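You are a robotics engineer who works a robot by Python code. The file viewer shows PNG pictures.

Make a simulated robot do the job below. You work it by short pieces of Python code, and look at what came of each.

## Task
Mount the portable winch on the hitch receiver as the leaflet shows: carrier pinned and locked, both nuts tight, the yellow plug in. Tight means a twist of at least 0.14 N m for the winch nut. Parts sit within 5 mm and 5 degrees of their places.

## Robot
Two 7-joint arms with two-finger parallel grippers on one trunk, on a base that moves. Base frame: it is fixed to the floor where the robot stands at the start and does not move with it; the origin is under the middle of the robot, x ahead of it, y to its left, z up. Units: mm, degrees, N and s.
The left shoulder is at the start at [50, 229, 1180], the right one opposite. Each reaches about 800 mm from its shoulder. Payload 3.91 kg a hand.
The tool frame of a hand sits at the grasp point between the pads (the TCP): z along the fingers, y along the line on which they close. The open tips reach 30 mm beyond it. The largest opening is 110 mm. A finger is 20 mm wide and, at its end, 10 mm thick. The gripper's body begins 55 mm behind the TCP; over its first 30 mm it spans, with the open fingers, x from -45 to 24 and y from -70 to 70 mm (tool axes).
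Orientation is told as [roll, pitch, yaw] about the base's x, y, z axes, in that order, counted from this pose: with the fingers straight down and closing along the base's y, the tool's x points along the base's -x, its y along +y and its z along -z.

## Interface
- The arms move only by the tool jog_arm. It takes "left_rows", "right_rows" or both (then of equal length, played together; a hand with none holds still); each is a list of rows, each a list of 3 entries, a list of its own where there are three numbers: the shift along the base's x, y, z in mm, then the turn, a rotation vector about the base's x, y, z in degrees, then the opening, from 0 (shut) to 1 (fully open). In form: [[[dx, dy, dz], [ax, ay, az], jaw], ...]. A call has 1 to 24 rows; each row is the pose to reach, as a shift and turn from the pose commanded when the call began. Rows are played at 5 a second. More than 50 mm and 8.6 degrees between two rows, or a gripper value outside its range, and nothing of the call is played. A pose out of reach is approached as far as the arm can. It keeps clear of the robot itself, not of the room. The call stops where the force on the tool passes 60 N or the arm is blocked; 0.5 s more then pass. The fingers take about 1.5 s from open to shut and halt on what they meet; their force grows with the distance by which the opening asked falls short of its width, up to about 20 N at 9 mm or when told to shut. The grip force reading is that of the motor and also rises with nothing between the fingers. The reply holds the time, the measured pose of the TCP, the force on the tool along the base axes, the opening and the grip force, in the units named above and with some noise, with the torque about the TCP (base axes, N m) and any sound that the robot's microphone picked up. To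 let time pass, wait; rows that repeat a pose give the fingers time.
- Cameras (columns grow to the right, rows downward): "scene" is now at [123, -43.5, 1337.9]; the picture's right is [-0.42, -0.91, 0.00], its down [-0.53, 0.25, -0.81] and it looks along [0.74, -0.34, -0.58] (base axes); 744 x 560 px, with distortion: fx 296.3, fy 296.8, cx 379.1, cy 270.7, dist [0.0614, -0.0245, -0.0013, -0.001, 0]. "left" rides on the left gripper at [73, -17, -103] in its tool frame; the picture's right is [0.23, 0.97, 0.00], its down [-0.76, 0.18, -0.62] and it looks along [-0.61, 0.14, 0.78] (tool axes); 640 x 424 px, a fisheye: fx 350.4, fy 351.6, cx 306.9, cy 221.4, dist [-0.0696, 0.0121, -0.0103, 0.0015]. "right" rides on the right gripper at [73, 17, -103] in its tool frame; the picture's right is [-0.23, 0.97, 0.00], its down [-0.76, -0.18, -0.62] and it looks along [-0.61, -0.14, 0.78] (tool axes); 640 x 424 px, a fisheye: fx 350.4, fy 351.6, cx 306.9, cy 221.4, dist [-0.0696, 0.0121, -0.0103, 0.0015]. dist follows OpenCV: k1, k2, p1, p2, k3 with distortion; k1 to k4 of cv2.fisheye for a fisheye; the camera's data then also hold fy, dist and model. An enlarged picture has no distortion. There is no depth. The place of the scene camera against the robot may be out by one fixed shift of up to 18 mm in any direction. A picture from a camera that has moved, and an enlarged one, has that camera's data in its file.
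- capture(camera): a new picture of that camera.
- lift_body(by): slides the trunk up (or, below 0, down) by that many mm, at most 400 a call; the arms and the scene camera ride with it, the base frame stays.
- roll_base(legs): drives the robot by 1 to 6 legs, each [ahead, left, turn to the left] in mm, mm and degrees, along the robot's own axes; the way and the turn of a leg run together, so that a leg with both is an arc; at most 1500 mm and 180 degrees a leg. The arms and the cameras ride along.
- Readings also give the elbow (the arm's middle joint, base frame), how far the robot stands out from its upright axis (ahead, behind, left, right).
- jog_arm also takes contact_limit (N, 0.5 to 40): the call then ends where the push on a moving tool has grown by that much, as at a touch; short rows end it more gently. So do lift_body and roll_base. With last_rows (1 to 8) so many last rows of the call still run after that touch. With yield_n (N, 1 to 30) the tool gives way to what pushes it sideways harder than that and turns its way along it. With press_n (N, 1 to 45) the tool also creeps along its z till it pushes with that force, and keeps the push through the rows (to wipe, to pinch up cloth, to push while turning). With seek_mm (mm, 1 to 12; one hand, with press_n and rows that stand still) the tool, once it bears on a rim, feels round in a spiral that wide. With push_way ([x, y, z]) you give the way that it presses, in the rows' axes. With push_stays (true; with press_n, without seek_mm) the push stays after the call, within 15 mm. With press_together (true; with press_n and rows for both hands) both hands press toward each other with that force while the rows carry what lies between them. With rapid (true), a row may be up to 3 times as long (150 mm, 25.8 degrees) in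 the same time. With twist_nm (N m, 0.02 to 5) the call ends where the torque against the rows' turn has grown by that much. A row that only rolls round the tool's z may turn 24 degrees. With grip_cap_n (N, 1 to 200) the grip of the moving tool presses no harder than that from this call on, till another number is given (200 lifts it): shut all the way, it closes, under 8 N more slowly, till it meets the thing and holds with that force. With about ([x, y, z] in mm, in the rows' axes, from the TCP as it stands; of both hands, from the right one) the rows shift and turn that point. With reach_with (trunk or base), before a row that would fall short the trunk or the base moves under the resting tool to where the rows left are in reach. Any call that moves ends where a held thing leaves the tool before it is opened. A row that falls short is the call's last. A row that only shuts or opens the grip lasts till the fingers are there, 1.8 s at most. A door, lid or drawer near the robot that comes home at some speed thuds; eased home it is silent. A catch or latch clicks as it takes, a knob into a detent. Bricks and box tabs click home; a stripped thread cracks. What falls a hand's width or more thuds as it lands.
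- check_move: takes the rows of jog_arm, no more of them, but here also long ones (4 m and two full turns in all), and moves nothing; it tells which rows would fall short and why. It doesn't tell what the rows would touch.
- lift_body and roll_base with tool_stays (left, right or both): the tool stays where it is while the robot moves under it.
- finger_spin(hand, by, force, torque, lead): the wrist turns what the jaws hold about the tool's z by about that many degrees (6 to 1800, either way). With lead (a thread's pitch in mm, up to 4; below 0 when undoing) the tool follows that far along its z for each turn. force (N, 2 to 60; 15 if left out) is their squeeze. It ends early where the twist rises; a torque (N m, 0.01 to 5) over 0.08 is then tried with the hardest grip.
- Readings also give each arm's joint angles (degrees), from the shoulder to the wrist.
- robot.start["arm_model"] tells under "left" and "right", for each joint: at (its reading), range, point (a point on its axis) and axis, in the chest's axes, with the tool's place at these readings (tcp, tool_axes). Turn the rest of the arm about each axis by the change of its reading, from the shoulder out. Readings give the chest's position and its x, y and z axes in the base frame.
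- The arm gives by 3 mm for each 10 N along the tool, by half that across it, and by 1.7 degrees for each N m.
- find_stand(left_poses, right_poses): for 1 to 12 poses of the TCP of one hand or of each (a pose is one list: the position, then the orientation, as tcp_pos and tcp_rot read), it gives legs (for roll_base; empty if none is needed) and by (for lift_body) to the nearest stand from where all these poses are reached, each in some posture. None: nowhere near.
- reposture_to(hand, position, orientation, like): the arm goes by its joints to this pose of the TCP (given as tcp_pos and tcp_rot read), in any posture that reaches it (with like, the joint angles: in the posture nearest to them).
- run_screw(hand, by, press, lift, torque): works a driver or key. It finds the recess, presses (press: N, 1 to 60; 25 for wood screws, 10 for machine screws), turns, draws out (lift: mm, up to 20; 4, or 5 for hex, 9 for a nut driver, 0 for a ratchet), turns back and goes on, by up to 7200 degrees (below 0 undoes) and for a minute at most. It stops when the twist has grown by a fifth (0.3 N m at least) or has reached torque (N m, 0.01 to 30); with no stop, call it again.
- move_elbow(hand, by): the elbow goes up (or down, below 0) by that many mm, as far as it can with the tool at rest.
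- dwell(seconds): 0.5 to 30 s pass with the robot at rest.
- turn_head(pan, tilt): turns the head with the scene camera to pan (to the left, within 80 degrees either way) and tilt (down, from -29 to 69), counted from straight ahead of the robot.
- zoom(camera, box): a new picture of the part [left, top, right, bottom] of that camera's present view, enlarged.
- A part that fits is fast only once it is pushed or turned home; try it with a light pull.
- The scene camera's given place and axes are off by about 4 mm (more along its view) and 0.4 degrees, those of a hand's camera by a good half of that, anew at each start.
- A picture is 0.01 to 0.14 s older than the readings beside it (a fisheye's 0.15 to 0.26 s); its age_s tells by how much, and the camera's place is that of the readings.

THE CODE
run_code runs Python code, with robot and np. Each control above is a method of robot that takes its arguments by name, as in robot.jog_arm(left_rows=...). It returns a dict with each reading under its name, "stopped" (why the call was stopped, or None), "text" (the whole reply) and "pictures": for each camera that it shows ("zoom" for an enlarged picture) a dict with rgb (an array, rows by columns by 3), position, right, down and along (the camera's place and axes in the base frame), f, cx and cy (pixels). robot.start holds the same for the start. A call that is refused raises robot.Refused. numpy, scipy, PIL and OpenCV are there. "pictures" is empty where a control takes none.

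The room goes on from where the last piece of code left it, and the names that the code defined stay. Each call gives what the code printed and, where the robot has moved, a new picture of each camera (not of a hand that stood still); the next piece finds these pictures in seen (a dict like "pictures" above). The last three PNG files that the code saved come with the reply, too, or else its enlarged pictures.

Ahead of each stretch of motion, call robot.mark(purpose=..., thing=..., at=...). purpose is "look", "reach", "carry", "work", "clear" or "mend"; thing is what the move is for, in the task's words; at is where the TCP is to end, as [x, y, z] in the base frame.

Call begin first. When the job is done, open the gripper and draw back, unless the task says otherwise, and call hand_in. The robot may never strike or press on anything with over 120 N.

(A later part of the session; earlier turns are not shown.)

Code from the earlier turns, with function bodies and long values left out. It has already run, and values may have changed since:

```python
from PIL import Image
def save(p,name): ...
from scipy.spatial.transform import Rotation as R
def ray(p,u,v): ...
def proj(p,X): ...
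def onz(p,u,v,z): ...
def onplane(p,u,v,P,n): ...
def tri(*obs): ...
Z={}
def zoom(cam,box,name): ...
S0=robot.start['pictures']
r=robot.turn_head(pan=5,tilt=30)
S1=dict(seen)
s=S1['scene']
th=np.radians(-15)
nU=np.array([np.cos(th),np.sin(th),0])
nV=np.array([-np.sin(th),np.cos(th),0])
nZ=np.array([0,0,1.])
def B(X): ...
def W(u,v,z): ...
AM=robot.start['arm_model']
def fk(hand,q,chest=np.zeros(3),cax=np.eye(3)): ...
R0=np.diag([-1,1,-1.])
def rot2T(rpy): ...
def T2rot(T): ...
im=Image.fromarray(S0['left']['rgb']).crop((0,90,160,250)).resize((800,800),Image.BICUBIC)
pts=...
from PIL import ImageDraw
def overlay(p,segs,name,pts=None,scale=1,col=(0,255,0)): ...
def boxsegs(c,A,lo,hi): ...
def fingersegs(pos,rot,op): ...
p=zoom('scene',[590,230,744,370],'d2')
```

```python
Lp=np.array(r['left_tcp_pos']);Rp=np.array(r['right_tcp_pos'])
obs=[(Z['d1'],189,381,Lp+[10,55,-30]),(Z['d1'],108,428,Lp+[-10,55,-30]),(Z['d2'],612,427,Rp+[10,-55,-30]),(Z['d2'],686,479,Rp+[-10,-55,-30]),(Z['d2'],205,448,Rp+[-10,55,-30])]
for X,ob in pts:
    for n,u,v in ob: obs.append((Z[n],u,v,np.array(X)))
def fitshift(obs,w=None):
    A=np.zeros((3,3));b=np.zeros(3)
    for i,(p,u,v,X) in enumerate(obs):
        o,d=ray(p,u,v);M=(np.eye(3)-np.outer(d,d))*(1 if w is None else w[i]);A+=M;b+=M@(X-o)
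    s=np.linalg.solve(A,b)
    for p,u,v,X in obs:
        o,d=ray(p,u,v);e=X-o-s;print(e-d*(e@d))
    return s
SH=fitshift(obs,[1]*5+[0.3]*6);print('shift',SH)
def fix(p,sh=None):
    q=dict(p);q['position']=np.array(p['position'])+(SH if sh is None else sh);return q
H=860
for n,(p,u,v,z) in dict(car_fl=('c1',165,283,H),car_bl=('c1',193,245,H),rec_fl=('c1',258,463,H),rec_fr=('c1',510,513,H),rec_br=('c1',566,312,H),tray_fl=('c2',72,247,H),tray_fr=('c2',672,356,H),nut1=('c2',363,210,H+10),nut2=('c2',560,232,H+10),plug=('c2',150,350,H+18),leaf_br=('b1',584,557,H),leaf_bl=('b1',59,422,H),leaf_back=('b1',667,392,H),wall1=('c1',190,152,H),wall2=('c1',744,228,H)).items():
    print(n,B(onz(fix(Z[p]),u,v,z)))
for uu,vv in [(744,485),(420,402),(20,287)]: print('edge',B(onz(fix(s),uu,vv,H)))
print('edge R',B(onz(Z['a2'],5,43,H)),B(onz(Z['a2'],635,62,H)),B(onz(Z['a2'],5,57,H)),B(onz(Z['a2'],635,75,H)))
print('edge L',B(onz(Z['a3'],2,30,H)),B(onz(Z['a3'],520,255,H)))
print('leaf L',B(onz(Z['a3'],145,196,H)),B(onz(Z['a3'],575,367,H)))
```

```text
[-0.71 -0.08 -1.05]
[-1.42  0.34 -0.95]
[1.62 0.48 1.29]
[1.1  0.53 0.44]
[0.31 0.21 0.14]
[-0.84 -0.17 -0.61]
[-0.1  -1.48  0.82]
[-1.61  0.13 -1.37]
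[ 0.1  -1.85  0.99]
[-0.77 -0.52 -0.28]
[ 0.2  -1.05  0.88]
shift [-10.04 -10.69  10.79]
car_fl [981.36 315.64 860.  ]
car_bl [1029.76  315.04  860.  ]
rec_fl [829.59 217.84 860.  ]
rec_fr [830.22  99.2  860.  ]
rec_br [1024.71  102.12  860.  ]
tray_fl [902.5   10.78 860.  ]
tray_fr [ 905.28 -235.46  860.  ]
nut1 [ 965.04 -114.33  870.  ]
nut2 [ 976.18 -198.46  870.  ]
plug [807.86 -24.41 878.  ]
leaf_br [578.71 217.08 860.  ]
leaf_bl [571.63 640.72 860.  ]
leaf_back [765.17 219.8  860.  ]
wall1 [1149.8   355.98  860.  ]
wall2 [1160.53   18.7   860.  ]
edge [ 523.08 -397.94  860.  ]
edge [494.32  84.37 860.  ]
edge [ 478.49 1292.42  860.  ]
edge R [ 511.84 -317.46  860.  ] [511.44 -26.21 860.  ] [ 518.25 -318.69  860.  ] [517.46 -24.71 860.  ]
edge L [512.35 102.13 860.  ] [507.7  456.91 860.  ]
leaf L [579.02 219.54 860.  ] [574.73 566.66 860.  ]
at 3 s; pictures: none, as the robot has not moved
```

```python
th=np.radians(-14.7);nU=np.array([np.cos(th),np.sin(th),0]);nV=np.array([-np.sin(th),np.cos(th),0])
b1=fix(Z['b1']);c1=fix(Z['c1'])
br=onz(b1,584,557,H);bl=onz(b1,59,422,H);print(B(br),B(bl))
print('top r',B(onplane(b1,663,92,br,nV)),'top l',B(onplane(b1,124,24,bl,nV)))
fl=onz(c1,258,463,H);fr=onz(c1,510,513,H);print(B(fl),B(fr))
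vc=(B(fl)[1]+B(fr)[1])/2
for nm,(a,b_) in dict(collar_top=((308,287),(476,312)),collar_bot=((301,429),(461,456)),in_top=((329,313),(449,332)),in_bot=((323,411),(441,431)),back_top=((410,127),(530,142))).items():
    o,d1=ray(c1,*a);o,d2=ray(c1,*b_)
    # symmetric about vc, same u
    from scipy.optimize import brentq
    f=lambda uu:(B(onplane(c1,*a,W(uu,0,0),nU))[1]+B(onplane(c1,*b_,W(uu,0,0),nU))[1])/2-vc
    for uu in (820,830,840,1000,1020): print(nm,uu,B(onplane(c1,*a,W(uu,0,0),nU)),B(onplane(c1,*b_,W(uu,0,0),nU)))
```

```text
[579.84 214.04 860.  ] [574.97 637.72 860.  ]
top r [ 728.93  214.04 1122.21] top l [ 728.57  637.72 1122.71]
[830.72 213.5  860.  ] [830.72  94.85 860.  ]
collar_top 820 [820.   191.93 964.64] [820.   118.63 966.22]
collar_top 830 [830.   194.24 958.99] [830.   119.89 960.59]
collar_top 840 [840.   196.55 953.34] [840.   121.15 954.97]
collar_top 1000 [1000.    233.51  862.99] [1000.    141.31  864.98]
collar_top 1020 [1020.    238.13  851.7 ] [1020.    143.83  853.73]
collar_bot 820 [820.   191.3  890.76] [820.   118.2  892.67]
collar_bot 830 [830.   193.6  884.05] [830.   119.46 885.99]
collar_bot 840 [840.   195.91 877.35] [840.   120.71 879.32]
collar_bot 1000 [1000.    232.73  770.06] [1000.    140.77  772.47]
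collar_bot 1020 [1020.    237.33  756.65] [1020.    143.28  759.11]
in_top 820 [820.   181.88 953.51] [820.   129.1  954.31]
in_top 830 [830.   184.04 947.7 ] [830.   130.51 948.52]
in_top 840 [840.   186.21 941.9 ] [840.   131.92 942.72]
in_top 1000 [1000.    220.87  849.  ] [1000.    154.47  850.01]
in_top 1020 [1020.    225.2   837.39] [1020.    157.29  838.42]
in_bot 820 [820.   181.68 902.6 ] [820.   128.12 903.73]
in_bot 830 [830.   183.84 896.06] [830.   129.52 897.21]
in_bot 840 [840.   186.   889.53] [840.   130.91 890.69]
in_bot 1000 [1000.    220.62  784.96] [1000.    153.25  786.38]
in_bot 1020 [1020.    224.94  771.89] [1020.    156.04  773.34]
back_top 820 [ 820.    153.39 1046.5 ] [ 820.    104.79 1047.29]
back_top 830 [ 830.    155.15 1042.03] [ 830.    105.86 1042.83]
back_top 840 [ 840.    156.91 1037.56] [ 840.    106.92 1038.37]
back_top 1000 [1000.    185.04  965.98] [1000.    123.9   966.97]
back_top 1020 [1020.    188.55  957.03] [1020.    126.03  958.05]
at 3 s; pictures: none, as the robot has not moved
```

```python
import time
def rb(rel): return rel+np.degrees(th)
t0=time.time()
for uu,vv,zz in [(960,300,885),(980,350,885),(1005,380,885),(1005,420,885),(1005,480,885),(1005,420,950)]:
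    P=W(uu,vv,zz);P2=W(700,155,928)
    o=robot.find_stand(left_poses=[[*P,0,0,rb(-90)]])
    print(uu,vv,zz,o.get('legs'),o.get('by'),B([*o['legs'][0][:2],0]) if o.get('legs') else None)
for uu,vv in [(900,0),(930,0),(950,50),(960,100),(970,150),(950,200),(980,100),(990,200)]:
    o=robot.find_stand(left_poses=[[*W(uu,vv+229,900),0,0,rb(0)]],right_poses=[[*W(uu,vv-229,900),0,0,rb(0)]])
    print(uu,vv,o.get('legs'),o.get('by'),B([*o['legs'][0][:2],0]) if o.get('legs') else None)
print(time.time()-t0)
```

```text
960 300 885 [[300.0, 0.0, 0.0], [0.0, 0.0, -60.0]] 0.0 [290.18  76.13   0.  ]
980 350 885 [[375.0, 225.0, 0.0], [0.0, 0.0, -60.0]] -100.0 [305.63 312.79   0.  ]
1005 380 885 [[375.0, 225.0, 0.0], [0.0, 0.0, -60.0]] -100.0 [305.63 312.79   0.  ]
1005 420 885 [[375.0, 225.0, 0.0], [0.0, 0.0, -60.0]] -100.0 [305.63 312.79   0.  ]
1005 480 885 [[375.0, 225.0, 0.0], [0.0, 0.0, -60.0]] -100.0 [305.63 312.79   0.  ]
1005 420 950 [[375.0, 225.0, 0.0], [0.0, 0.0, -90.0]] 0.0 [305.63 312.79   0.  ]
900 0 [[375.0, -75.0, 0.0], [0.0, 0.0, -15.0]] -100.0 [381.76  22.61   0.  ]
930 0 [[375.0, -75.0, 0.0], [0.0, 0.0, -15.0]] -100.0 [381.76  22.61   0.  ]
950 50 [[375.0, -75.0, 0.0], [0.0, 0.0, -15.0]] -100.0 [381.76  22.61   0.  ]
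960 100 [[375.0, -75.0, 0.0], [0.0, 0.0, -15.0]] -100.0 [381.76  22.61   0.  ]
970 150 [[375.0, -75.0, 0.0], [0.0, 0.0, -15.0]] -100.0 [381.76  22.61   0.  ]
950 200 [[450.0, 225.0, 0.0], [0.0, 0.0, -15.0]] -100.0 [378.17 331.83   0.  ]
980 100 [[375.0, -75.0, 0.0], [0.0, 0.0, -15.0]] -100.0 [381.76  22.61   0.  ]
990 200 [[450.0, 225.0, 0.0], [0.0, 0.0, -15.0]] -100.0 [378.17 331.83   0.  ]
8.672549962997437
at 3 s; pictures: scene
```

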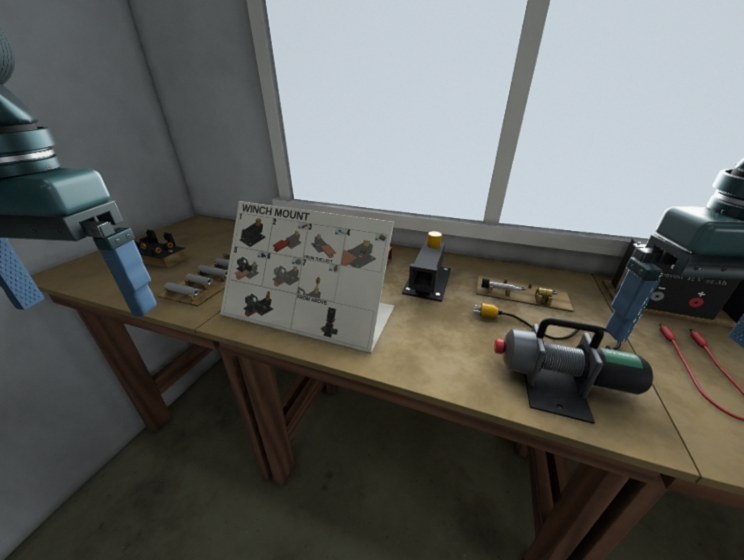

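```python
from scipy.optimize import least_squares
def Rz(a): return R.from_euler('z',a,degrees=True).as_matrix()
BW=np.stack([nU,nV,nZ],1)   # bench->world
def TB(yaw=0,pitch=0,roll=0):
    # tool orientation in world; yaw rel. bench; pitch>0: fingers lean toward the tool's -x (away from camera side); roll about tool x
    return BW@Rz(yaw)@R.from_euler('y',-pitch,degrees=True).as_matrix()@R.from_euler('x',roll,degrees=True).as_matrix()@R0
def stand(u,v,rel,z=1180): return W(u,v,z),(BW@Rz(rel)).T
def ik(hand,P,T,st,q0,q3=None,wreg=0.02):
    lo,hi=np.array(AM[hand]['range']).T
    def f(q):
        p,Tq,_,_=fk(hand,q,*st)
        e=[*(p-P),*(np.degrees(R.from_matrix(Tq@T.T).as_rotvec())*3),*(wreg*(q-q0))]
        if q3 is not None: e.append((q[2]-q3)*0.3)
        return e
    s=least_squares(f,np.clip(q0,lo+1,hi-1),bounds=(lo,hi),max_nfev=60)
    return s.x,np.linalg.norm(s.fun[:6])
LEAF=dict(u0=579,u1=729,z1=1122,v0=214,v1=638)
def dleaf(X):
    X=np.atleast_2d(X)@BW
    a=np.array([LEAF['u0'],860.]);b=np.array([LEAF['u1'],LEAF['z1']]);d=b-a
    q=X[:,[0,2]];t=np.clip((q-a)@d/(d@d),0,1);e=q-a-t[:,None]*d
    dv=np.maximum(0,np.maximum(LEAF['v0']-X[:,1],X[:,1]-LEAF['v1']))
    return np.sqrt((e**2).sum(1)+dv**2)
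def armclear(hand,q,st):
    p,T,pts,_=fk(hand,q,*st)
    return [round(dleaf(np.linspace(a,b,25)).min()) for a,b in ((pts[1],pts[3]),(pts[3],pts[5]),(pts[5],pts[6]))],B(pts[3]).round()
ql=np.array(r['left_joint angles']);qr=np.array(r['right_joint angles'])
for st_ in [(305,190,-30,1180),(305,190,-30,1260),(340,170,-15,1200),(375,170,0,1200)]:
  st=stand(*st_);print(st_)
  for nm,P,T in [('pick-90',W(1005,420,890),TB(-90)),('pick+90',W(1005,420,890),TB(90)),('ins0',W(715,155,933),TB(0)),('ins180',W(715,155,933),TB(180))]:
    for q3 in (-70,-100,-130):
        best=None
        for q7 in (-120,0,120):
            q,e=ik('left',P,T,st,np.array([100,20,q3,60,-70,80,q7]),q3)
            if best is None or e<best[1]-0.5: best=(q,e)
        q,e=best
        print(' ',nm,q.round(),round(e,1),armclear('left',q,st))
```

```text
(305, 190, -30, 1180)
  pick-90 [ 66.  63. -70.  57. -98.  83. 113.] 0.0 ([4, 4, 279], array([ 724.,  520., 1121.]))
  pick-90 [  83.   63. -100.   57.  -84.   75.  114.] 0.0 ([36, 35, 279], array([ 731.,  518., 1158.]))
  pick-90 [  99.   60. -130.   57.  -67.   66.  111.] 0.0 ([72, 71, 279], array([ 740.,  504., 1194.]))
  pick+90 [ 66.  63. -70.  57. -98.  83. -67.] 0.0 ([3, 3, 279], array([ 724.,  520., 1121.]))
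  pick+90 [  83.   63. -100.   57.  -84.   75.  -66.] 0.0 ([36, 35, 279], array([ 731.,  518., 1157.]))
  pick+90 [  99.   60. -130.   57.  -67.   66.  -69.] 0.0 ([72, 71, 279], array([ 740.,  503., 1194.]))
  ins0 [  63.   48.  -70.  122. -106.   98.  -81.] 0.0 ([4, 0, 59], array([ 745.,  452., 1085.]))
  ins0 [  89.   49. -100.  122.  -97.   81.  -77.] 0.0 ([51, 12, 59], array([ 762.,  448., 1172.]))
  ins0 [ 114.   41. -130.  122.  -86.   61.  -77.] 0.0 ([132, 30, 59], array([ 756.,  415., 1268.]))
  ins180 [  63.   48.  -70.  122. -106.   98.   99.] 0.0 ([4, 1, 59], array([ 745.,  452., 1085.]))
  ins180 [  89.   49. -100.  122.  -97.   81.  103.] 0.0 ([51, 12, 59], array([ 761.,  448., 1172.]))
  ins180 [ 114.   41. -130.  122.  -86.   61.  103.] 0.0 ([132, 30, 59], array([ 756.,  415., 1268.]))
(305, 190, -30, 1260)
  pick-90 [ 58.  56. -70.  48. -98.  74. 109.] 0.0 ([46, 43, 279], array([ 728.,  497., 1168.]))
  pick-90 [  73.   57. -100.   48.  -80.   65.  109.] 0.0 ([80, 77, 279], array([ 739.,  492., 1201.]))
  pick-90 [  86.   54. -130.   48.  -59.   57.  106.] 0.0 ([112, 107, 279], array([ 752.,  474., 1233.]))
  pick+90 [ 58.  56. -70.  48. -98.  74. -71.] 0.0 ([46, 43, 279], array([ 728.,  496., 1168.]))
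  pick+90 [  73.   57. -100.   48.  -80.   65.  -71.] 0.0 ([80, 77, 279], array([ 739.,  492., 1201.]))
  pick+90 [  86.   54. -130.   48.  -59.   57.  -74.] 0.0 ([112, 106, 279], array([ 752.,  474., 1233.]))
  ins0 [  50.   46.  -70.  117. -118.   93.  -85.] 0.0 ([3, 3, 59], array([ 724.,  455., 1119.]))
  ins0 [  76.   48. -100.  117. -108.   76.  -78.] 0.0 ([83, 18, 59], array([ 757.,  442., 1201.]))
  ins0 [ 100.   39. -130.  117.  -99.   57.  -73.] 0.0 ([164, 35, 59], array([ 770.,  398., 1291.]))
  ins180 [  50.   46.  -70.  117. -118.   93.   95.] 0.0 ([3, 3, 59], array([ 724.,  456., 1119.]))
  ins180 [  75.   48. -100.  117. -108.   76.  102.] 0.0 ([83, 18, 59], array([ 757.,  442., 1201.]))
  ins180 [ 100.   39. -130.  117.  -99.   57.  107.] 0.0 ([164, 35, 59], array([ 770.,  399., 1291.]))
(340, 170, -15, 1200)
  pick-90 [  69.   42.  -70.   49. -105.   84.  110.] 0.0 ([7, 4, 279], array([ 719.,  505., 1118.]))
  pick-90 [  82.   43. -100.   49.  -84.   74.  111.] 0.0 ([39, 37, 279], array([ 728.,  505., 1161.]))
  pick-90 [  93.   38. -130.   49.  -61.   64.  108.] 0.0 ([80, 76, 279], array([ 738.,  487., 1202.]))
  pick+90 [  69.   42.  -70.   49. -105.   84.  -70.] 0.0 ([7, 4, 279], array([ 719.,  505., 1118.]))
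  pick+90 [  82.   43. -100.   49.  -84.   74.  -69.] 0.0 ([39, 37, 279], array([ 728.,  505., 1161.]))
  pick+90 [  93.   38. -130.   49.  -61.   64.  -72.] 0.0 ([79, 76, 279], array([ 738.,  487., 1202.]))
  ins0 [  58.   30.  -70.  116. -114.  104.  -86.] 0.0 ([6, 1, 59], array([ 715.,  449., 1059.]))
  ins0 [  86.   32. -100.  116.  -99.   81.  -80.] 0.0 ([55, 14, 59], array([ 749.,  449., 1175.]))
  ins0 [ 112.   20. -130.  116.  -83.   53.  -79.] 0.0 ([165, 37, 59], array([ 741.,  396., 1300.]))
  ins180 [  58.   30.  -70.  116. -114.  104.   94.] 0.0 ([6, 1, 59], array([ 715.,  449., 1058.]))
  ins180 [  85.   32. -100.  116.  -99.   81.  100.] 0.0 ([54, 14, 59], array([ 749.,  449., 1175.]))
  ins180 [ 112.   20. -130.  116.  -82.   53.  101.] 0.1 ([166, 37, 59], array([ 741.,  396., 1301.]))
(375, 170, 0, 1200)
  pick-90 [  72.   19.  -70.   36. -111.   85.  105.] 0.0 ([11, 0, 279], array([ 713.,  481., 1116.]))
  pick-90 [  81.   19. -100.   36.  -84.   76.  106.] 0.0 ([31, 27, 279], array([ 720.,  484., 1152.]))
  pick-90 [  90.   16. -130.   36.  -56.   67.  103.] 0.0 ([63, 58, 279], array([ 727.,  469., 1185.]))
  pick+90 [  72.   19.  -70.   36. -111.   84.  -75.] 0.0 ([11, 0, 279], array([ 713.,  480., 1116.]))
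  pick+90 [  81.   19. -100.   36.  -84.   76.  -74.] 0.0 ([31, 27, 279], array([ 720.,  483., 1152.]))
  pick+90 [  90.   16. -130.   36.  -56.   67.  -77.] 0.0 ([63, 58, 279], array([ 727.,  468., 1185.]))
  ins0 [  55.   11.  -70.  109. -121.  110.  -93.] 0.0 ([5, 0, 59], array([ 681.,  438., 1028.]))
  ins0 [  86.   13. -100.  109.  -98.   81.  -83.] 0.0 ([51, 16, 59], array([ 730.,  451., 1173.]))
  ins0 [ 116.   -1. -130.  109.  -71.   46.  -87.] 0.0 ([195, 44, 59], array([ 708.,  376., 1327.]))
  ins180 [  54.   11.  -70.  109. -121.  111.   86.] 0.0 ([5, 0, 59], array([ 680.,  438., 1026.]))
  ins180 [  85.   13. -100.  109.  -98.   81.   97.] 0.0 ([50, 16, 59], array([ 730.,  451., 1172.]))
  ins180 [ 117.   -2. -130.  109.  -70.   45.   93.] 0.1 ([198, 44, 59], array([ 706.,  374., 1329.]))
at 3 s; pictures: none, as the robot has not moved
```

```python
for uu,vv,zz,yaw in [(1005,420,890,-90),(1005,450,890,-90),(1005,420,890,90),(1005,500,890,-90),(1005,420,1000,-90),(1030,480,890,-90)]:
    o=robot.find_stand(right_poses=[[*W(uu,vv,zz),0,0,rb(yaw)]])
    print(uu,vv,zz,o.get('legs'),o.get('by'),B([*o['legs'][0][:2],0]) if o.get('legs') else None)
for st_ in [(305,313,45,1200),(305,313,45,1260),(320,330,30,1180),(370,60,0,1200),(330,60,0,1200)]:
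  st=stand(*st_);print(st_)
  for nm,P,T in [('pick-90',W(1005,420,890),TB(-90)),('pick+90',W(1005,420,890),TB(90)),('ins0',W(715,155,933),TB(0)),('ins180',W(715,155,933),TB(180))]:
    if (st_[2]==0)==(nm[0]=='p'): continue
    for q3 in (70,100,130):
        best=None
        for q7 in (-120,0,120):
            q,e=ik('right',P,T,st,np.array([80,20,q3,60,70,-80,q7]),q3)
            if best is None or e<best[1]-0.5: best=(q,e)
        q,e=best
        print(' ',nm,q.round(),round(e,1),armclear('right',q,st))
s=fix(S1['scene'])
for px in [(270,483),(293,478),(150,431),(520,450)]: print('leg',B(onz(s,*px,0)))
```

```text
1005 420 890 [[375.0, 225.0, 0.0], [0.0, 0.0, 60.0]] 0.0 [305.63 312.79   0.  ]
1005 450 890 [[375.0, 225.0, 0.0], [0.0, 0.0, 60.0]] -100.0 [305.63 312.79   0.  ]
1005 420 890 [[375.0, 225.0, 0.0], [0.0, 0.0, 60.0]] 0.0 [305.63 312.79   0.  ]
1005 500 890 [[375.0, 300.0, 0.0], [0.0, 0.0, 60.0]] -100.0 [286.6  385.34   0.  ]
1005 420 1000 [[375.0, 225.0, 0.0], [0.0, 0.0, 60.0]] 0.0 [305.63 312.79   0.  ]
1030 480 890 [[375.0, 225.0, 0.0], [0.0, 0.0, 60.0]] -100.0 [305.63 312.79   0.  ]
(305, 313, 45, 1200)
  pick-90 [ 68.  -4.  70.  51. -61. -90.  92.] 0.0 ([4, 4, 279], array([ 705.,  394., 1090.]))
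  pick-90 [ 82.  -5. 100.  51.  90.  76. -92.] 0.0 ([34, 25, 279], array([ 713.,  409., 1152.]))
  pick-90 [ 94.   1. 130.  51.  59.  63. -88.] 0.0 ([87, 81, 279], array([ 735.,  392., 1209.]))
  pick+90 [ 68.  -4.  69.  51. -61. -90. -88.] 0.0 ([4, 4, 279], array([ 706.,  394., 1090.]))
  pick+90 [ 81.  -5.  99.  51. -89. -77. -92.] 0.0 ([32, 23, 279], array([ 713.,  409., 1149.]))
  pick+90 [  94.    0.  129.   51. -120.  -63.  -88.] 0.0 ([85, 79, 279], array([ 734.,  394., 1207.]))
(305, 313, 45, 1260)
  pick-90 [ 63.  -1.  70.  43. -58. -83.  96.] 0.0 ([18, 6, 279], array([ 712.,  374., 1127.]))
  pick-90 [ 75.  -2. 100.  43.  93.  72. -88.] 0.0 ([54, 48, 279], array([ 721.,  390., 1175.]))
  pick-90 [ 85.   3. 130.  43.  62.  60. -85.] 0.0 ([100, 93, 279], array([ 742.,  380., 1221.]))
  pick+90 [ 63.  -1.  70.  43. -58. -83. -84.] 0.0 ([18, 6, 279], array([ 712.,  373., 1127.]))
  pick+90 [ 74.  -2.  99.  43. -86. -72. -88.] 0.0 ([52, 46, 279], array([ 721.,  390., 1174.]))
  pick+90 [  85.    3.  129.   43. -117.  -61.  -85.] 0.0 ([98, 92, 279], array([ 741.,  381., 1219.]))
(320, 330, 30, 1180)
  pick-90 [ 75. -11.  70.  32. 112.  86. -79.] 0.0 ([4, 4, 279], array([ 716.,  343., 1108.]))
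  pick-90 [ 83. -12. 100.  32.  84.  78. -80.] 0.0 ([20, 15, 279], array([ 719.,  348., 1140.]))
  pick-90 [ 90.  -9. 130.  32.  54.  70. -77.] 0.1 ([47, 45, 279], array([ 730.,  338., 1169.]))
  pick+90 [ 75. -11.  69.  32. -67. -86. -79.] 0.0 ([4, 4, 279], array([ 716.,  343., 1107.]))
  pick+90 [ 83. -12.  99.  32. -95. -78. -80.] 0.0 ([19, 14, 279], array([ 719.,  348., 1139.]))
  pick+90 [  90.   -9.  129.   32. -125.  -71.  -77.] 0.1 ([46, 44, 279], array([ 729.,  339., 1168.]))
(370, 60, 0, 1200)
  ins0 [  48.   -6.  -64.   94.   46. -115.   80.] 4.9 ([331, 64, 63], array([ 653., -117., 1001.]))
  ins0 [  48.   -6.  -63.   95.   45. -115.   79.] 6.0 ([331, 65, 64], array([ 652., -117., 1000.]))
  ins0 [  74.  -23.  147.    2. -124. -106.   23.] 187.7 ([273, 238, 270], array([ 693.,  -58., 1102.]))
  ins180 [  48.   -6.  -64.   94.   46. -115. -100.] 4.9 ([331, 64, 63], array([ 653., -117., 1001.]))
  ins180 [   3.  -23.  -34.  115.  -18. -115.  172.] 126.1 ([288, 153, 142], array([453., -38., 920.]))
  ins180 [  72.  -23.  147.    2. -122. -102.  172.] 207.4 ([273, 239, 272], array([ 691.,  -58., 1096.]))
(330, 60, 0, 1200)
  ins0 [  47.   -9.  -57.   87.   40. -115.   70.] 5.3 ([321, 64, 63], array([ 610., -104., 1002.]))
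  ins0 [  47.   -9.  -57.   87.   39. -115.   69.] 6.6 ([320, 65, 64], array([ 608., -103., 1000.]))
  ins0 [  76.  -23.  147.    2. -125. -103.   22.] 162.3 ([278, 222, 240], array([ 657.,  -58., 1114.]))
  ins180 [  47.   -9.  -57.   87.   40. -115. -110.] 5.3 ([321, 64, 63], array([ 610., -104., 1002.]))
  ins180 [  12.  -23.  -28.  106.  -13. -115.  172.] 126.2 ([289, 152, 143], array([458., -39., 929.]))
  ins180 [  75.  -23.  147.    2. -124.  -99.  172.] 184.3 ([278, 223, 243], array([ 655.,  -58., 1108.]))
leg [575.29 661.43   0.  ]
leg [620.88 584.22   0.  ]
leg [ 576.04 1325.36    0.  ]
leg [1057.29 -297.9     0.  ]
at 3 s; pictures: scene
```

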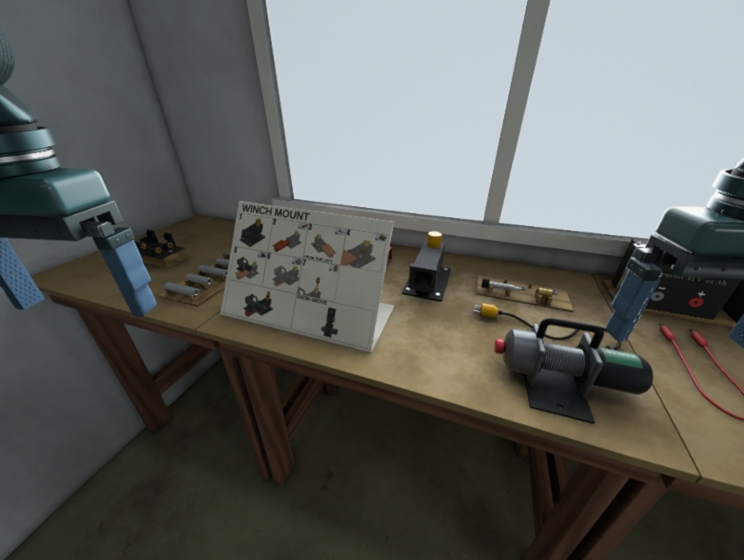

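```python
def ikbest(hand,P,T,st,q3,seeds=None):
    best=None
    for sd in seeds or [[90,30,q3,70,-70,80,q7] for q7 in (-120,0,120)]:
        q,e=ik(hand,P,T,st,np.array(sd,float),q3)
        if best is None or e<best[1]-0.5: best=(q,e)
    return best
for st_ in [(305,313,45,1200),(305,313,45,1260),(305,313,60,1220),(305,313,75,1220),(370,60,0,1200),(330,60,0,1200)]:
  st=stand(*st_);print(st_)
  for nm,P,T in [('pick-90',W(1005,420,890),TB(-90)),('pick+90',W(1005,420,890),TB(90)),('ins0',W(715,155,933),TB(0)),('ins180',W(715,155,933),TB(180))]:
    if (st_[2]==0)==(nm[0]=='p'): continue
    for q3 in (-70,-100,-130):
        q,e=ikbest('right',P,T,st,q3)
        print(' ',nm,q.round(),round(e,1),armclear('right',q,st))
```

```text
(305, 313, 45, 1200)
  pick-90 [  68.   44.  -70.   51. -105.   84.  -39.] 0.0 ([23, 74, 279], array([ 802.,  202., 1118.]))
  pick-90 [  82.   45. -100.   51.  -85.   74.  -38.] 0.0 ([51, 91, 279], array([ 810.,  206., 1162.]))
  pick-90 [  94.   40. -130.   51.  -62.   64.  -42.] 0.0 ([81, 115, 279], array([ 810.,  227., 1204.]))
  pick+90 [  68.   44.  -70.   51. -105.   84.  141.] 0.0 ([23, 74, 279], array([ 802.,  202., 1118.]))
  pick+90 [  82.   45. -100.   51.  -85.   74.  142.] 0.0 ([51, 91, 279], array([ 810.,  207., 1162.]))
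  pick+90 [  94.   40. -130.   51.  -62.   64.  138.] 0.0 ([81, 115, 279], array([ 810.,  228., 1204.]))
(305, 313, 45, 1260)
  pick-90 [  64.   39.  -70.   43. -106.   77.  -43.] 0.0 ([51, 71, 279], array([ 792.,  221., 1153.]))
  pick-90 [  75.   40. -100.   43.  -83.   68.  -42.] 0.0 ([83, 100, 279], array([ 802.,  227., 1191.]))
  pick-90 [  85.   36. -130.   43.  -58.   59.  -46.] 0.0 ([111, 127, 279], array([ 805.,  249., 1225.]))
  pick+90 [  64.   39.  -70.   43. -106.   77.  137.] 0.0 ([51, 70, 279], array([ 792.,  221., 1153.]))
  pick+90 [  75.   40. -100.   43.  -83.   68.  138.] 0.0 ([83, 100, 279], array([ 802.,  228., 1191.]))
  pick+90 [  85.   36. -130.   43.  -58.   59.  134.] 0.0 ([111, 127, 279], array([ 805.,  249., 1225.]))
(305, 313, 60, 1220)
  pick-90 [ 57.  71. -70.  68. -96.  75. -34.] 0.0 ([57, 109, 279], array([ 828.,  190., 1159.]))
  pick-90 [  77.   71. -100.   68.  -85.   68.  -34.] 0.0 ([78, 127, 279], array([ 835.,  198., 1191.]))
  pick-90 [  97.   68. -130.   68.  -73.   60.  -35.] 0.0 ([100, 149, 279], array([ 838.,  215., 1223.]))
  pick+90 [ 57.  70. -70.  68. -96.  75. 146.] 0.0 ([57, 109, 279], array([ 828.,  190., 1159.]))
  pick+90 [  77.   71. -100.   68.  -85.   68.  146.] 0.0 ([78, 127, 279], array([ 835.,  198., 1191.]))
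  pick+90 [  97.   68. -130.   68.  -73.   60.  145.] 0.0 ([100, 149, 279], array([ 838.,  215., 1223.]))
(305, 313, 75, 1220)
  pick-90 [ 37.  95. -70.  78. -77.  59. -36.] 0.0 ([106, 156, 279], array([ 839.,  221., 1232.]))
  pick-90 [  71.   95. -100.   78.  -81.   62.  -35.] 0.0 ([98, 145, 279], array([ 837.,  213., 1219.]))
  pick-90 [ 106.   97. -130.   78.  -86.   66.  -34.] 0.0 ([86, 132, 279], array([ 834.,  205., 1202.]))
  pick+90 [ 37.  95. -70.  78. -77.  59. 144.] 0.0 ([106, 156, 279], array([ 839.,  221., 1232.]))
  pick+90 [  71.   95. -100.   78.  -81.   62.  145.] 0.0 ([98, 145, 279], array([ 837.,  213., 1219.]))
  pick+90 [ 106.   97. -130.   78.  -86.   66.  146.] 0.0 ([86, 132, 279], array([ 834.,  205., 1202.]))
(370, 60, 0, 1200)
  ins0 [  55.   -4.  -71.   94. -126.  111.  -95.] 0.0 ([342, 60, 59], array([ 676., -128., 1029.]))
  ins0 [  86.   -2. -100.   94.  -95.   80.  -84.] 0.0 ([359, 60, 59], array([ 728., -141., 1175.]))
  ins0 [ 117.  -16. -130.   94.  -57.   46.  -93.] 0.0 ([349, 60, 59], array([ 686.,  -67., 1324.]))
  ins180 [  54.   -4.  -70.   94. -127.  111.   85.] 0.0 ([341, 60, 59], array([ 674., -127., 1026.]))
  ins180 [  86.   -2. -100.   94.  -95.   80.   96.] 0.0 ([359, 60, 59], array([ 728., -141., 1175.]))
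  ins180 [ 118.  -17. -130.   94.  -55.   45.   86.] 0.1 ([348, 60, 59], array([ 683.,  -63., 1327.]))
(330, 60, 0, 1200)
  ins0 [  59.   -4.  -71.   86. -124.  107. -100.] 0.0 ([344, 60, 59], array([ 648., -128., 1048.]))
  ins0 [  86.   -2. -100.   86.  -93.   80.  -91.] 0.0 ([360, 60, 59], array([ 688., -140., 1177.]))
  ins0 [ 113.  -14. -130.   86.  -57.   51. -100.] 0.0 ([351, 60, 59], array([ 658.,  -77., 1305.]))
  ins180 [  59.   -4.  -70.   86. -124.  107.   80.] 0.0 ([343, 60, 59], array([ 646., -127., 1046.]))
  ins180 [  86.   -2. -100.   86.  -93.   80.   89.] 0.0 ([360, 60, 59], array([ 688., -140., 1177.]))
  ins180 [ 114.  -15. -130.   86.  -56.   50.   80.] 0.1 ([351, 60, 59], array([ 656.,  -75., 1308.]))
at 3 s; pictures: none, as the robot has not moved
```

```python
LAST={}
def upd(r_):
    global r
    r=r_;return r
def show(r_,hands=('left','right')):
    print('stopped:',r_['stopped'],'t',r_['t'])
    for h in hands:
        T=rot2T(r_[h+'_tcp_rot']);e=R.from_matrix(BW.T@T@R0).as_euler('xyz',degrees=True)
        print(h,'B',B(r_[h+'_tcp_pos']),'rot',e,'F',B(r_[h+'_contact_force']),'M',B(r_[h+'_moment']),'open',r_[h+'_opening'],'gf',r_[h+'_gripper_force'],'q',np.array(r_[h+'_joint angles']).round(),'elb',B(r_[h+'_elbow']).round(),armclear(h,np.array(r_[h+'_joint angles']),curstand(r_))[0])
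    x,y,hd=r_['robot x, y, heading'];print('base',B([x,y,r_['chest position'][2]]),hd-np.degrees(th),'head',r_['head pan, tilt'])
    known=('t:','left_','right_','trunk travel','robot x','stands out','chest','head pan','left joints allow','right joints allow')
    for l in r_['text'].split('\n'):
        if not l.startswith(known): print('  >',l)
def curstand(r_): return np.array(r_['chest position']),np.array(r_['chest axes'])
def leg_to(u,v,rel):
    x,y,hd=r['robot x, y, heading'];t=np.radians(rel+np.degrees(th)-hd)
    d=W(u,v,0)-[x,y,0];d=Rz(-hd-np.degrees(t)/2)@d
    k=np.sinc(t/2/np.pi)
    return [float(d[0]/k),float(d[1]/k),float(np.degrees(t))]
robot.mark(purpose='reach',thing='carrier',at=[float(x) for x in W(770,400,1254)])
upd(robot.lift_body(by=80))
lg=leg_to(292,310,50);print(lg)
upd(robot.roll_base(legs=[lg]));show(r)
upd(robot.turn_head(pan=-45,tilt=42));show(r,())
```

```text
[419.32085343561766, 105.95974349534967, 35.199999999999996]
stopped: None t 8.0
left B [ 277.8   780.65 1279.8 ] rot [-0.1 -0.1 49.4] F [ 0.44 -0.09 -0.5 ] M [-0.01 -0.04 -0.01] open 109.8 gf 0.0 q [ 124.   68.  -88.  111.  -65.  115. -131.] elb [   9.  761. 1334.] [570, 588, 557]
right B [ 761.58  419.49 1253.9 ] rot [-0.   0.1 49.4] F [ 0.59 -0.67  0.4 ] M [ 0.   -0.01  0.01] open 110.0 gf 0.1 q [-21. 131.  37. 109. 128. -86.  38.] elb [ 730.  120. 1450.] [256, 324, 270]
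base [ 294.45  306.55 1260.9 ] 49.7 head [5.0, 29.9]
stopped: None t 9.6
base [ 294.66  306.92 1260.9 ] 49.7 head [-45.1, 42.1]
at 10 s; pictures: scene, right, left
```

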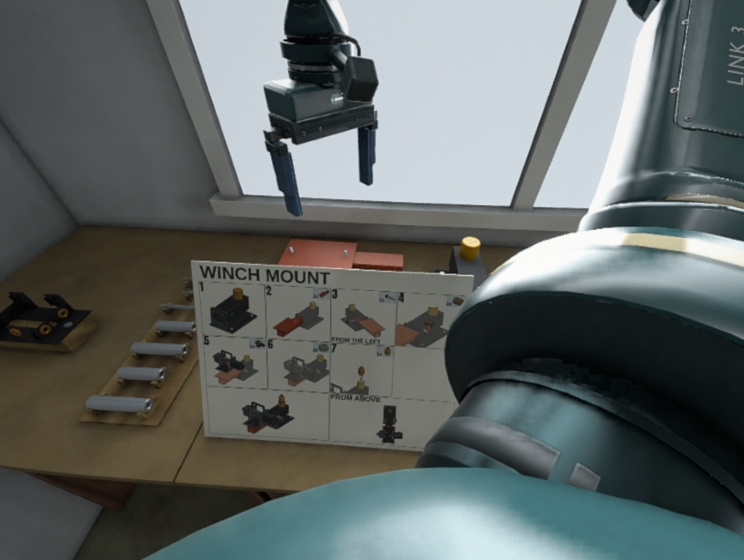

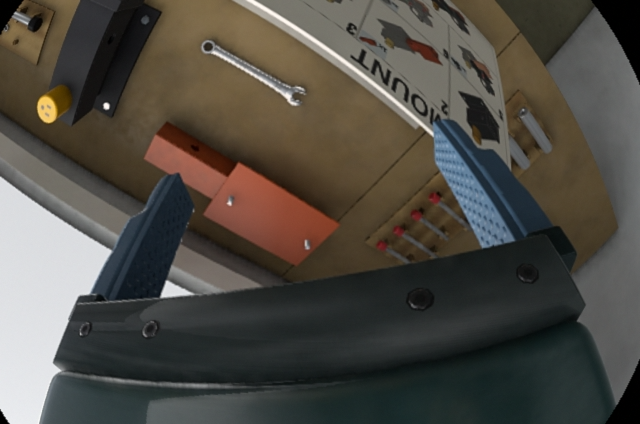

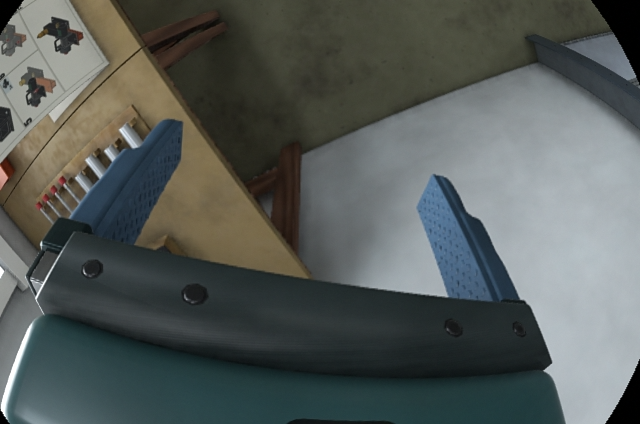

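```python
S2=dict(seen)
zoom('scene',[270,200,420,300],'e1')
zoom('right',[135,100,350,280],'e2')
zoom('right',[0,0,170,140],'e3')
for k in ('e1','e2','e3'): print({a:(b if a!='rgb' else b.shape) for a,b in Z[k].items()})
```

```text
{'position': array([ 482.5,  223. , 1406.9]), 'right': array([-0.18, -0.98,  0.  ]), 'down': array([-0.66,  0.12, -0.74]), 'along': array([ 0.73, -0.13, -0.67]), 'f': 1479.8, 'cx': 539.9, 'cy': 384.6, 'age_s': 0.043, 'rgb': (564, 744, 3)}
{'position': array([ 773.4,  183.8, 1356.6]), 'right': array([-0.37,  0.93,  0.  ]), 'down': array([0.73, 0.29, 0.62]), 'along': array([ 0.58,  0.23, -0.78]), 'f': 903.8, 'cx': 522.3, 'cy': 419.0, 'age_s': 0.175, 'rgb': (640, 640, 3)}
{'position': array([ 773.4,  183.8, 1356.6]), 'right': array([-0.37,  0.93,  0.  ]), 'down': array([0.73, 0.29, 0.62]), 'along': array([ 0.58,  0.23, -0.78]), 'f': 338.3, 'cx': 725.4, 'cy': 725.4, 'age_s': 0.175, 'rgb': (640, 640, 3)}
at 10 s; pictures: e1.png, e2.png, e3.png
```

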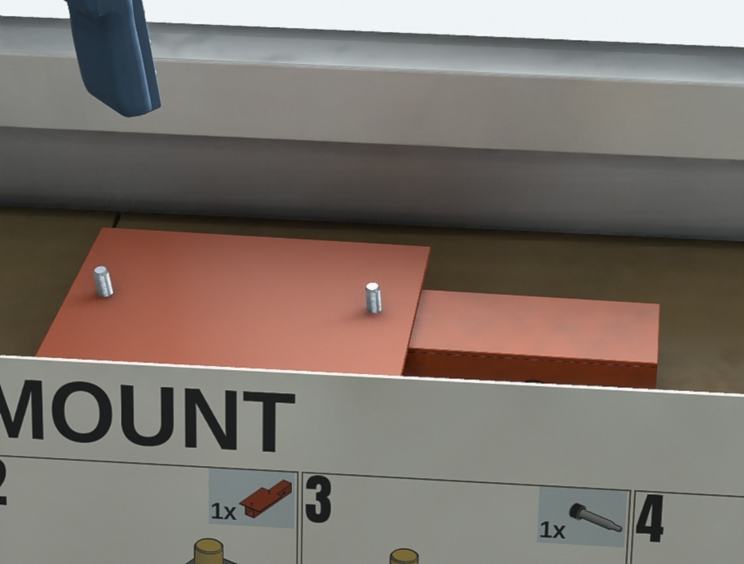

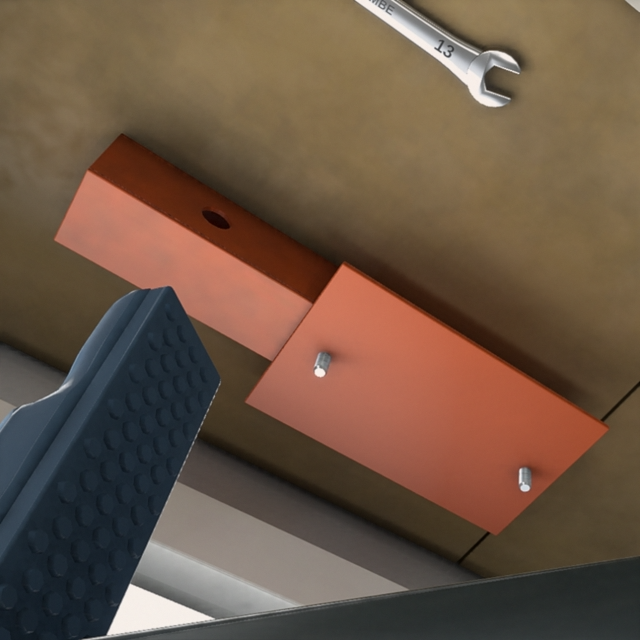

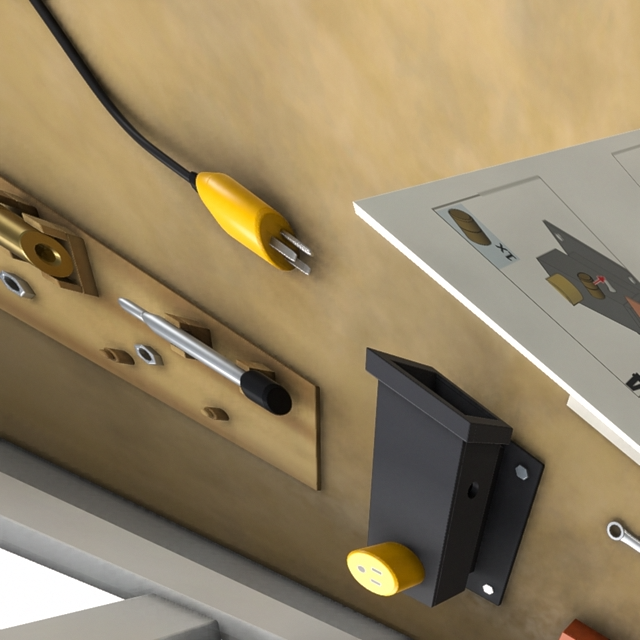

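```python
zoom('scene',[355,397,425,450],'e4')
zoom('scene',[385,288,460,350],'e5')
zoom('right',[28,85,78,130],'e6')
```

```text
at 10 s; pictures: e4.png, e5.png, e6.png
```

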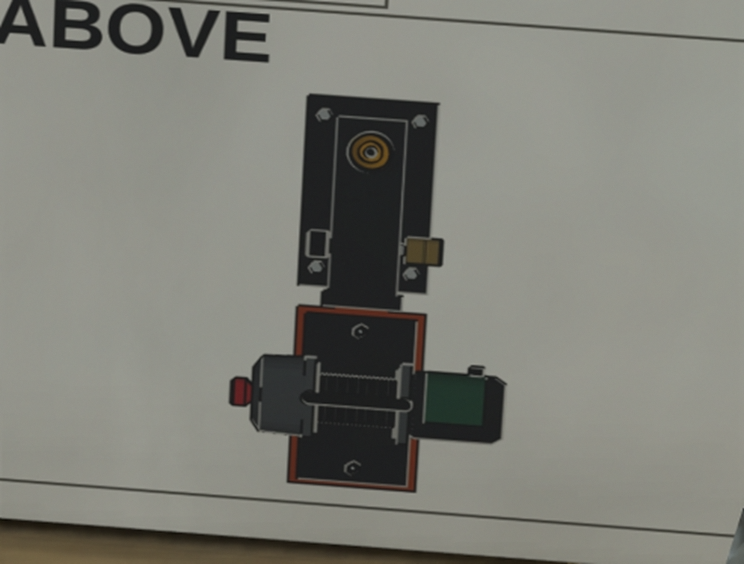

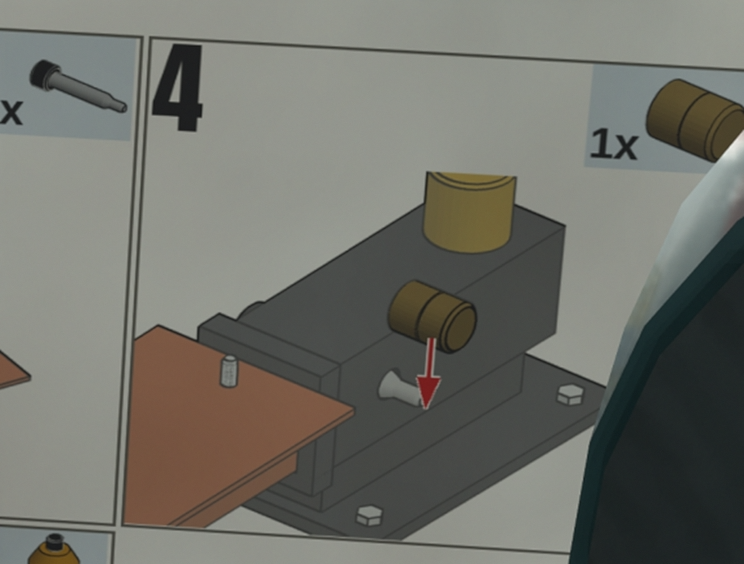

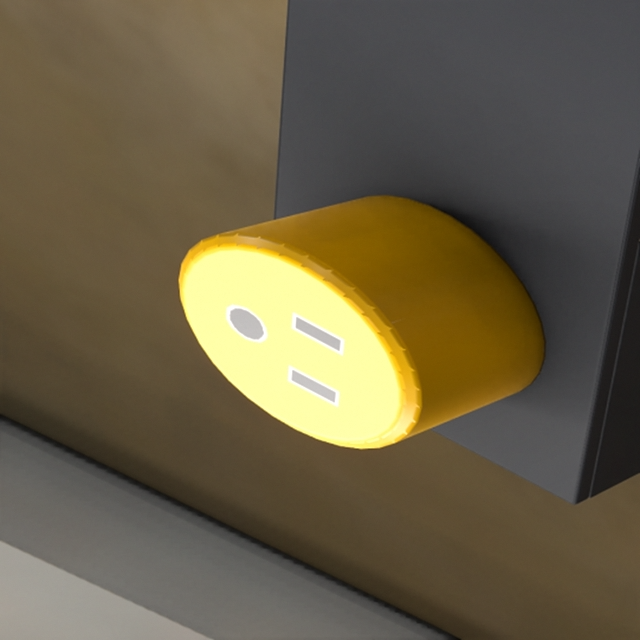

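```python
e1,e2,e3,e6=Z['e1'],Z['e2'],Z['e3'],Z['e6']
hd=r['robot x, y, heading'][2]
cor={'tip_near_top':((657,364),(89,170)),'tip_far_top':((660,304),(54,239)),'pl_far_front':((430,247),(246,402)),'pl_far_rear':((103,228),(497,535)),'stud1':((372,286),(320,372)),'stud2':((100,270),(523,486))}
for nm,sh in (('world',SH),('body',Rz(hd)@SH),('head',Rz(hd-45.1-5)@SH)):
    print(nm)
    for k,(a,b) in cor.items():
        X,e=tri((fix(e1,sh),*a),(e2,*b));print('  ',k,B(X),e)
print('hand cam only')
for k,px,z in [('tip_near_bot',(122,133),860),('tip_near_top',(89,170),910.8),('tip_far_top',(54,239),910.8),('pl_far_front',(246,402),915),('pl_near_front',(344,263),915),('pl_near_rear',(608,429),915),('pl_far_rear',(497,535),915),('stud1',(320,372),931),('stud2',(523,486),931),('hole',(216,217),885.4),('tube_near_at_plate',(312,303),910.8),('tube_far_at_plate',(273,360),910.8)]:
    print(k,B(onz(e2,*px,z)))
p=zoom('scene',[250,100,400,230],'f1');overlay(fix(p,Rz(hd)@SH),fingersegs(r['right_tcp_pos'],r['right_tcp_rot'],110),'f1.png');overlay(fix(p,SH),fingersegs(r['right_tcp_pos'],r['right_tcp_rot'],110),'f2.png')
```

```text
world
   tip_near_top [989.45 307.3  906.45] [2.01 2.01]
   tip_far_top [1038.95  306.24  907.26] [2.44 2.44]
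   pl_far_front [1083.93  440.15  903.92] [1.61 1.61]
   pl_far_rear [1090.46  636.86  901.41] [0.13 0.13]
   stud1 [1022.37  462.79  922.17] [1.36 1.36]
   stud2 [1027.95  615.07  919.17] [1.14 1.14]
body
   tip_near_top [981.28 307.71 920.31] [0.25 0.25]
   tip_far_top [1029.46  306.66  920.97] [0.66 0.66]
   pl_far_front [1069.93  436.19  920.82] [0.03 0.03]
   pl_far_rear [1073.03  624.21  921.42] [0.83 0.83]
   stud1 [1010.27  457.97  938.73] [0.13 0.13]
   stud2 [1013.84  603.73  937.72] [0.11 0.11]
head
   tip_near_top [991.13 308.14 902.94] [3.41 3.41]
   tip_far_top [1040.72  307.1   904.04] [3.85 3.85]
   pl_far_front [1088.31  442.3   898.45] [3. 3.]
   pl_far_rear [1098.21  643.08  892.79] [1.21 1.21]
   stud1 [1026.5   465.31  916.42] [2.71 2.71]
   stud2 [1034.06  620.61  911.38] [2.25 2.25]
hand cam only
tip_near_bot [987.74 305.57 860.  ]
tip_near_top [987.48 306.01 910.8 ]
tip_far_top [1037.44  304.43  910.8 ]
pl_far_front [1074.85  436.99  915.  ]
pl_near_front [954.68 438.35 915.  ]
pl_near_rear [959.74 630.41 915.  ]
pl_far_rear [1078.8   628.86  915.  ]
stud1 [1015.97  459.66  931.  ]
stud2 [1018.83  607.29  931.  ]
hole [988.73 369.85 885.4 ]
tube_near_at_plate [990.52 436.84 910.8 ]
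tube_far_at_plate [1039.69  436.77  910.8 ]
at 10 s; pictures: f1.png, f2.png
```

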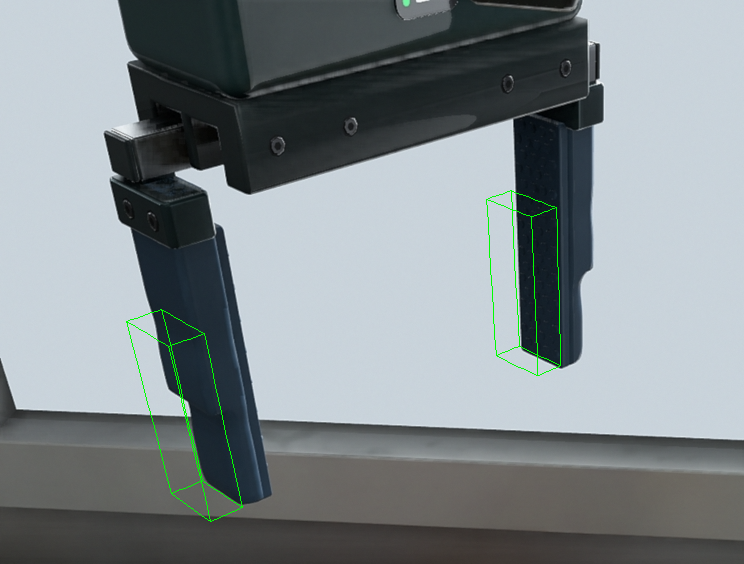

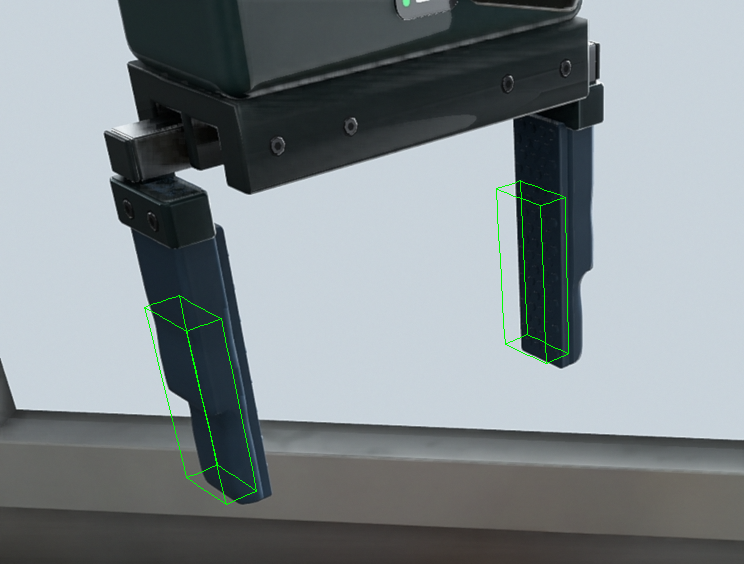

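```python
def toolcam(p,pos,rot):
    T=rot2T(rot);q=dict(p);q['position']=T.T@(np.array(p['position'])-pos)
    for k in ('right','down','along'): q[k]=T.T@np.array(p[k])
    return q
tc=toolcam(S2['right'],np.array(r['right_tcp_pos']),r['right_tcp_rot'])
print(tc['position'],tc['along'])
for k,px,z in [('rail_a',(76,298),-55),('rail_b',(558,228),-55),('tipA1',(177,173),30),('tipA2',(194,208),30),('tipB1',(434,121),30),('tipB2',(436,167),30)]:
    print(k,onz(tc,*px,z))
for k,px in [('rail_a',(76,298)),('rail_b',(558,228)),('rail_a_top',(52,362)),('rail_b_top',(585,300)),('green_a',(47,385)),('green_b',(590,325)),('green_a2',(40,420)),('green_b2',(614,400))]:
    print(k,[onplane(tc,*px,[x,0,0],[1,0,0]).round(1) for x in (16,20,24)])
# leaflet corner and receiver from the hand camera
X,e=tri((e3,355,203),(fix(Z['b1']),663,92));print('leaf top right',B(X),e)
for z in (1120,1122,1124): print(B(onz(e3,355,203,z)),B(onz(e3,565,385,z)))
for k,px,z in [('base_fl',(546,460),866),('base_bl',(499,604),866),('collar_tl',(470,422),964.5),('collar_tr',(367,347),964.5),('back_tl',(432,606),959.5),('hole',(474,490),928)]:
    print(k,B(onz(e3,*px,z)))
print('sock',B(onz(e6,297,345,1000)),B(onz(e6,297,345,995)), tri((e6,297,345),(fix(Z['c1']),464,86)))
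```

```text
[  73.76   16.17 -102.37] [-0.61 -0.14  0.78]
rail_a [ 25.04 -61.39 -55.  ]
rail_b [ 22.02  62.57 -55.  ]
tipA1 [ 12.21 -59.82  30.  ]
tipA2 [ -8.53 -59.77  30.  ]
tipB1 [11.31 57.03 30.  ]
tipB2 [-11.88  56.84  30.  ]
rail_a [array([ 16. , -75.8, -46.2]), array([ 20. , -69.4, -50.1]), array([ 24., -63., -54.])]
rail_b [array([ 16. ,  68. , -49.5]), array([ 20. ,  64.4, -53.2]), array([ 24. ,  60.8, -56.8])]
rail_a_top [array([ 16. , -74.3, -72.1]), array([ 20. , -68. , -74.2]), array([ 24. , -61.8, -76.3])]
rail_b_top [array([ 16. ,  63.3, -72.1]), array([ 20. ,  60.1, -74.2]), array([ 24. ,  56.8, -76.3])]
green_a [array([ 16. , -72.8, -80.4]), array([ 20. , -66.6, -81.9]), array([ 24. , -60.4, -83.4])]
green_b [array([ 16. ,  61.5, -78.4]), array([ 20. ,  58.3, -80.1]), array([ 24. ,  55.2, -81.7])]
green_a2 [array([ 16. , -71.3, -92.5]), array([ 20. , -65.2, -93.2]), array([ 24. , -59.1, -93.9])]
green_b2 [array([ 16. ,  60.6, -97.1]), array([ 20. ,  57.6, -97.5]), array([ 24. ,  54.5, -97.9])]
leaf top right [ 724.3   211.83 1124.7 ] [0.96 0.96]
[ 725.23  207.46 1120.  ] [ 726.28  293.62 1120.  ]
[ 725.03  208.87 1122.  ] [ 726.07  294.3  1122.  ]
[ 724.83  210.27 1124.  ] [ 725.86  294.98 1124.  ]
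base_fl [825.34 211.23 866.  ]
base_bl [1029.03  209.59  866.  ]
collar_tl [813.4  182.56 964.5 ]
collar_tr [813.56 108.2  964.5 ]
back_tl [1015.42  178.24  959.5 ]
hole [878.66 179.28 928.  ]
sock [ 982.29  145.26 1000.  ] [986.23 142.05 995.  ] (array([ 980.84,  -98.83, 1006.37]), array([3.74, 3.74]))
at 10 s; pictures: none, as the robot has not moved
```

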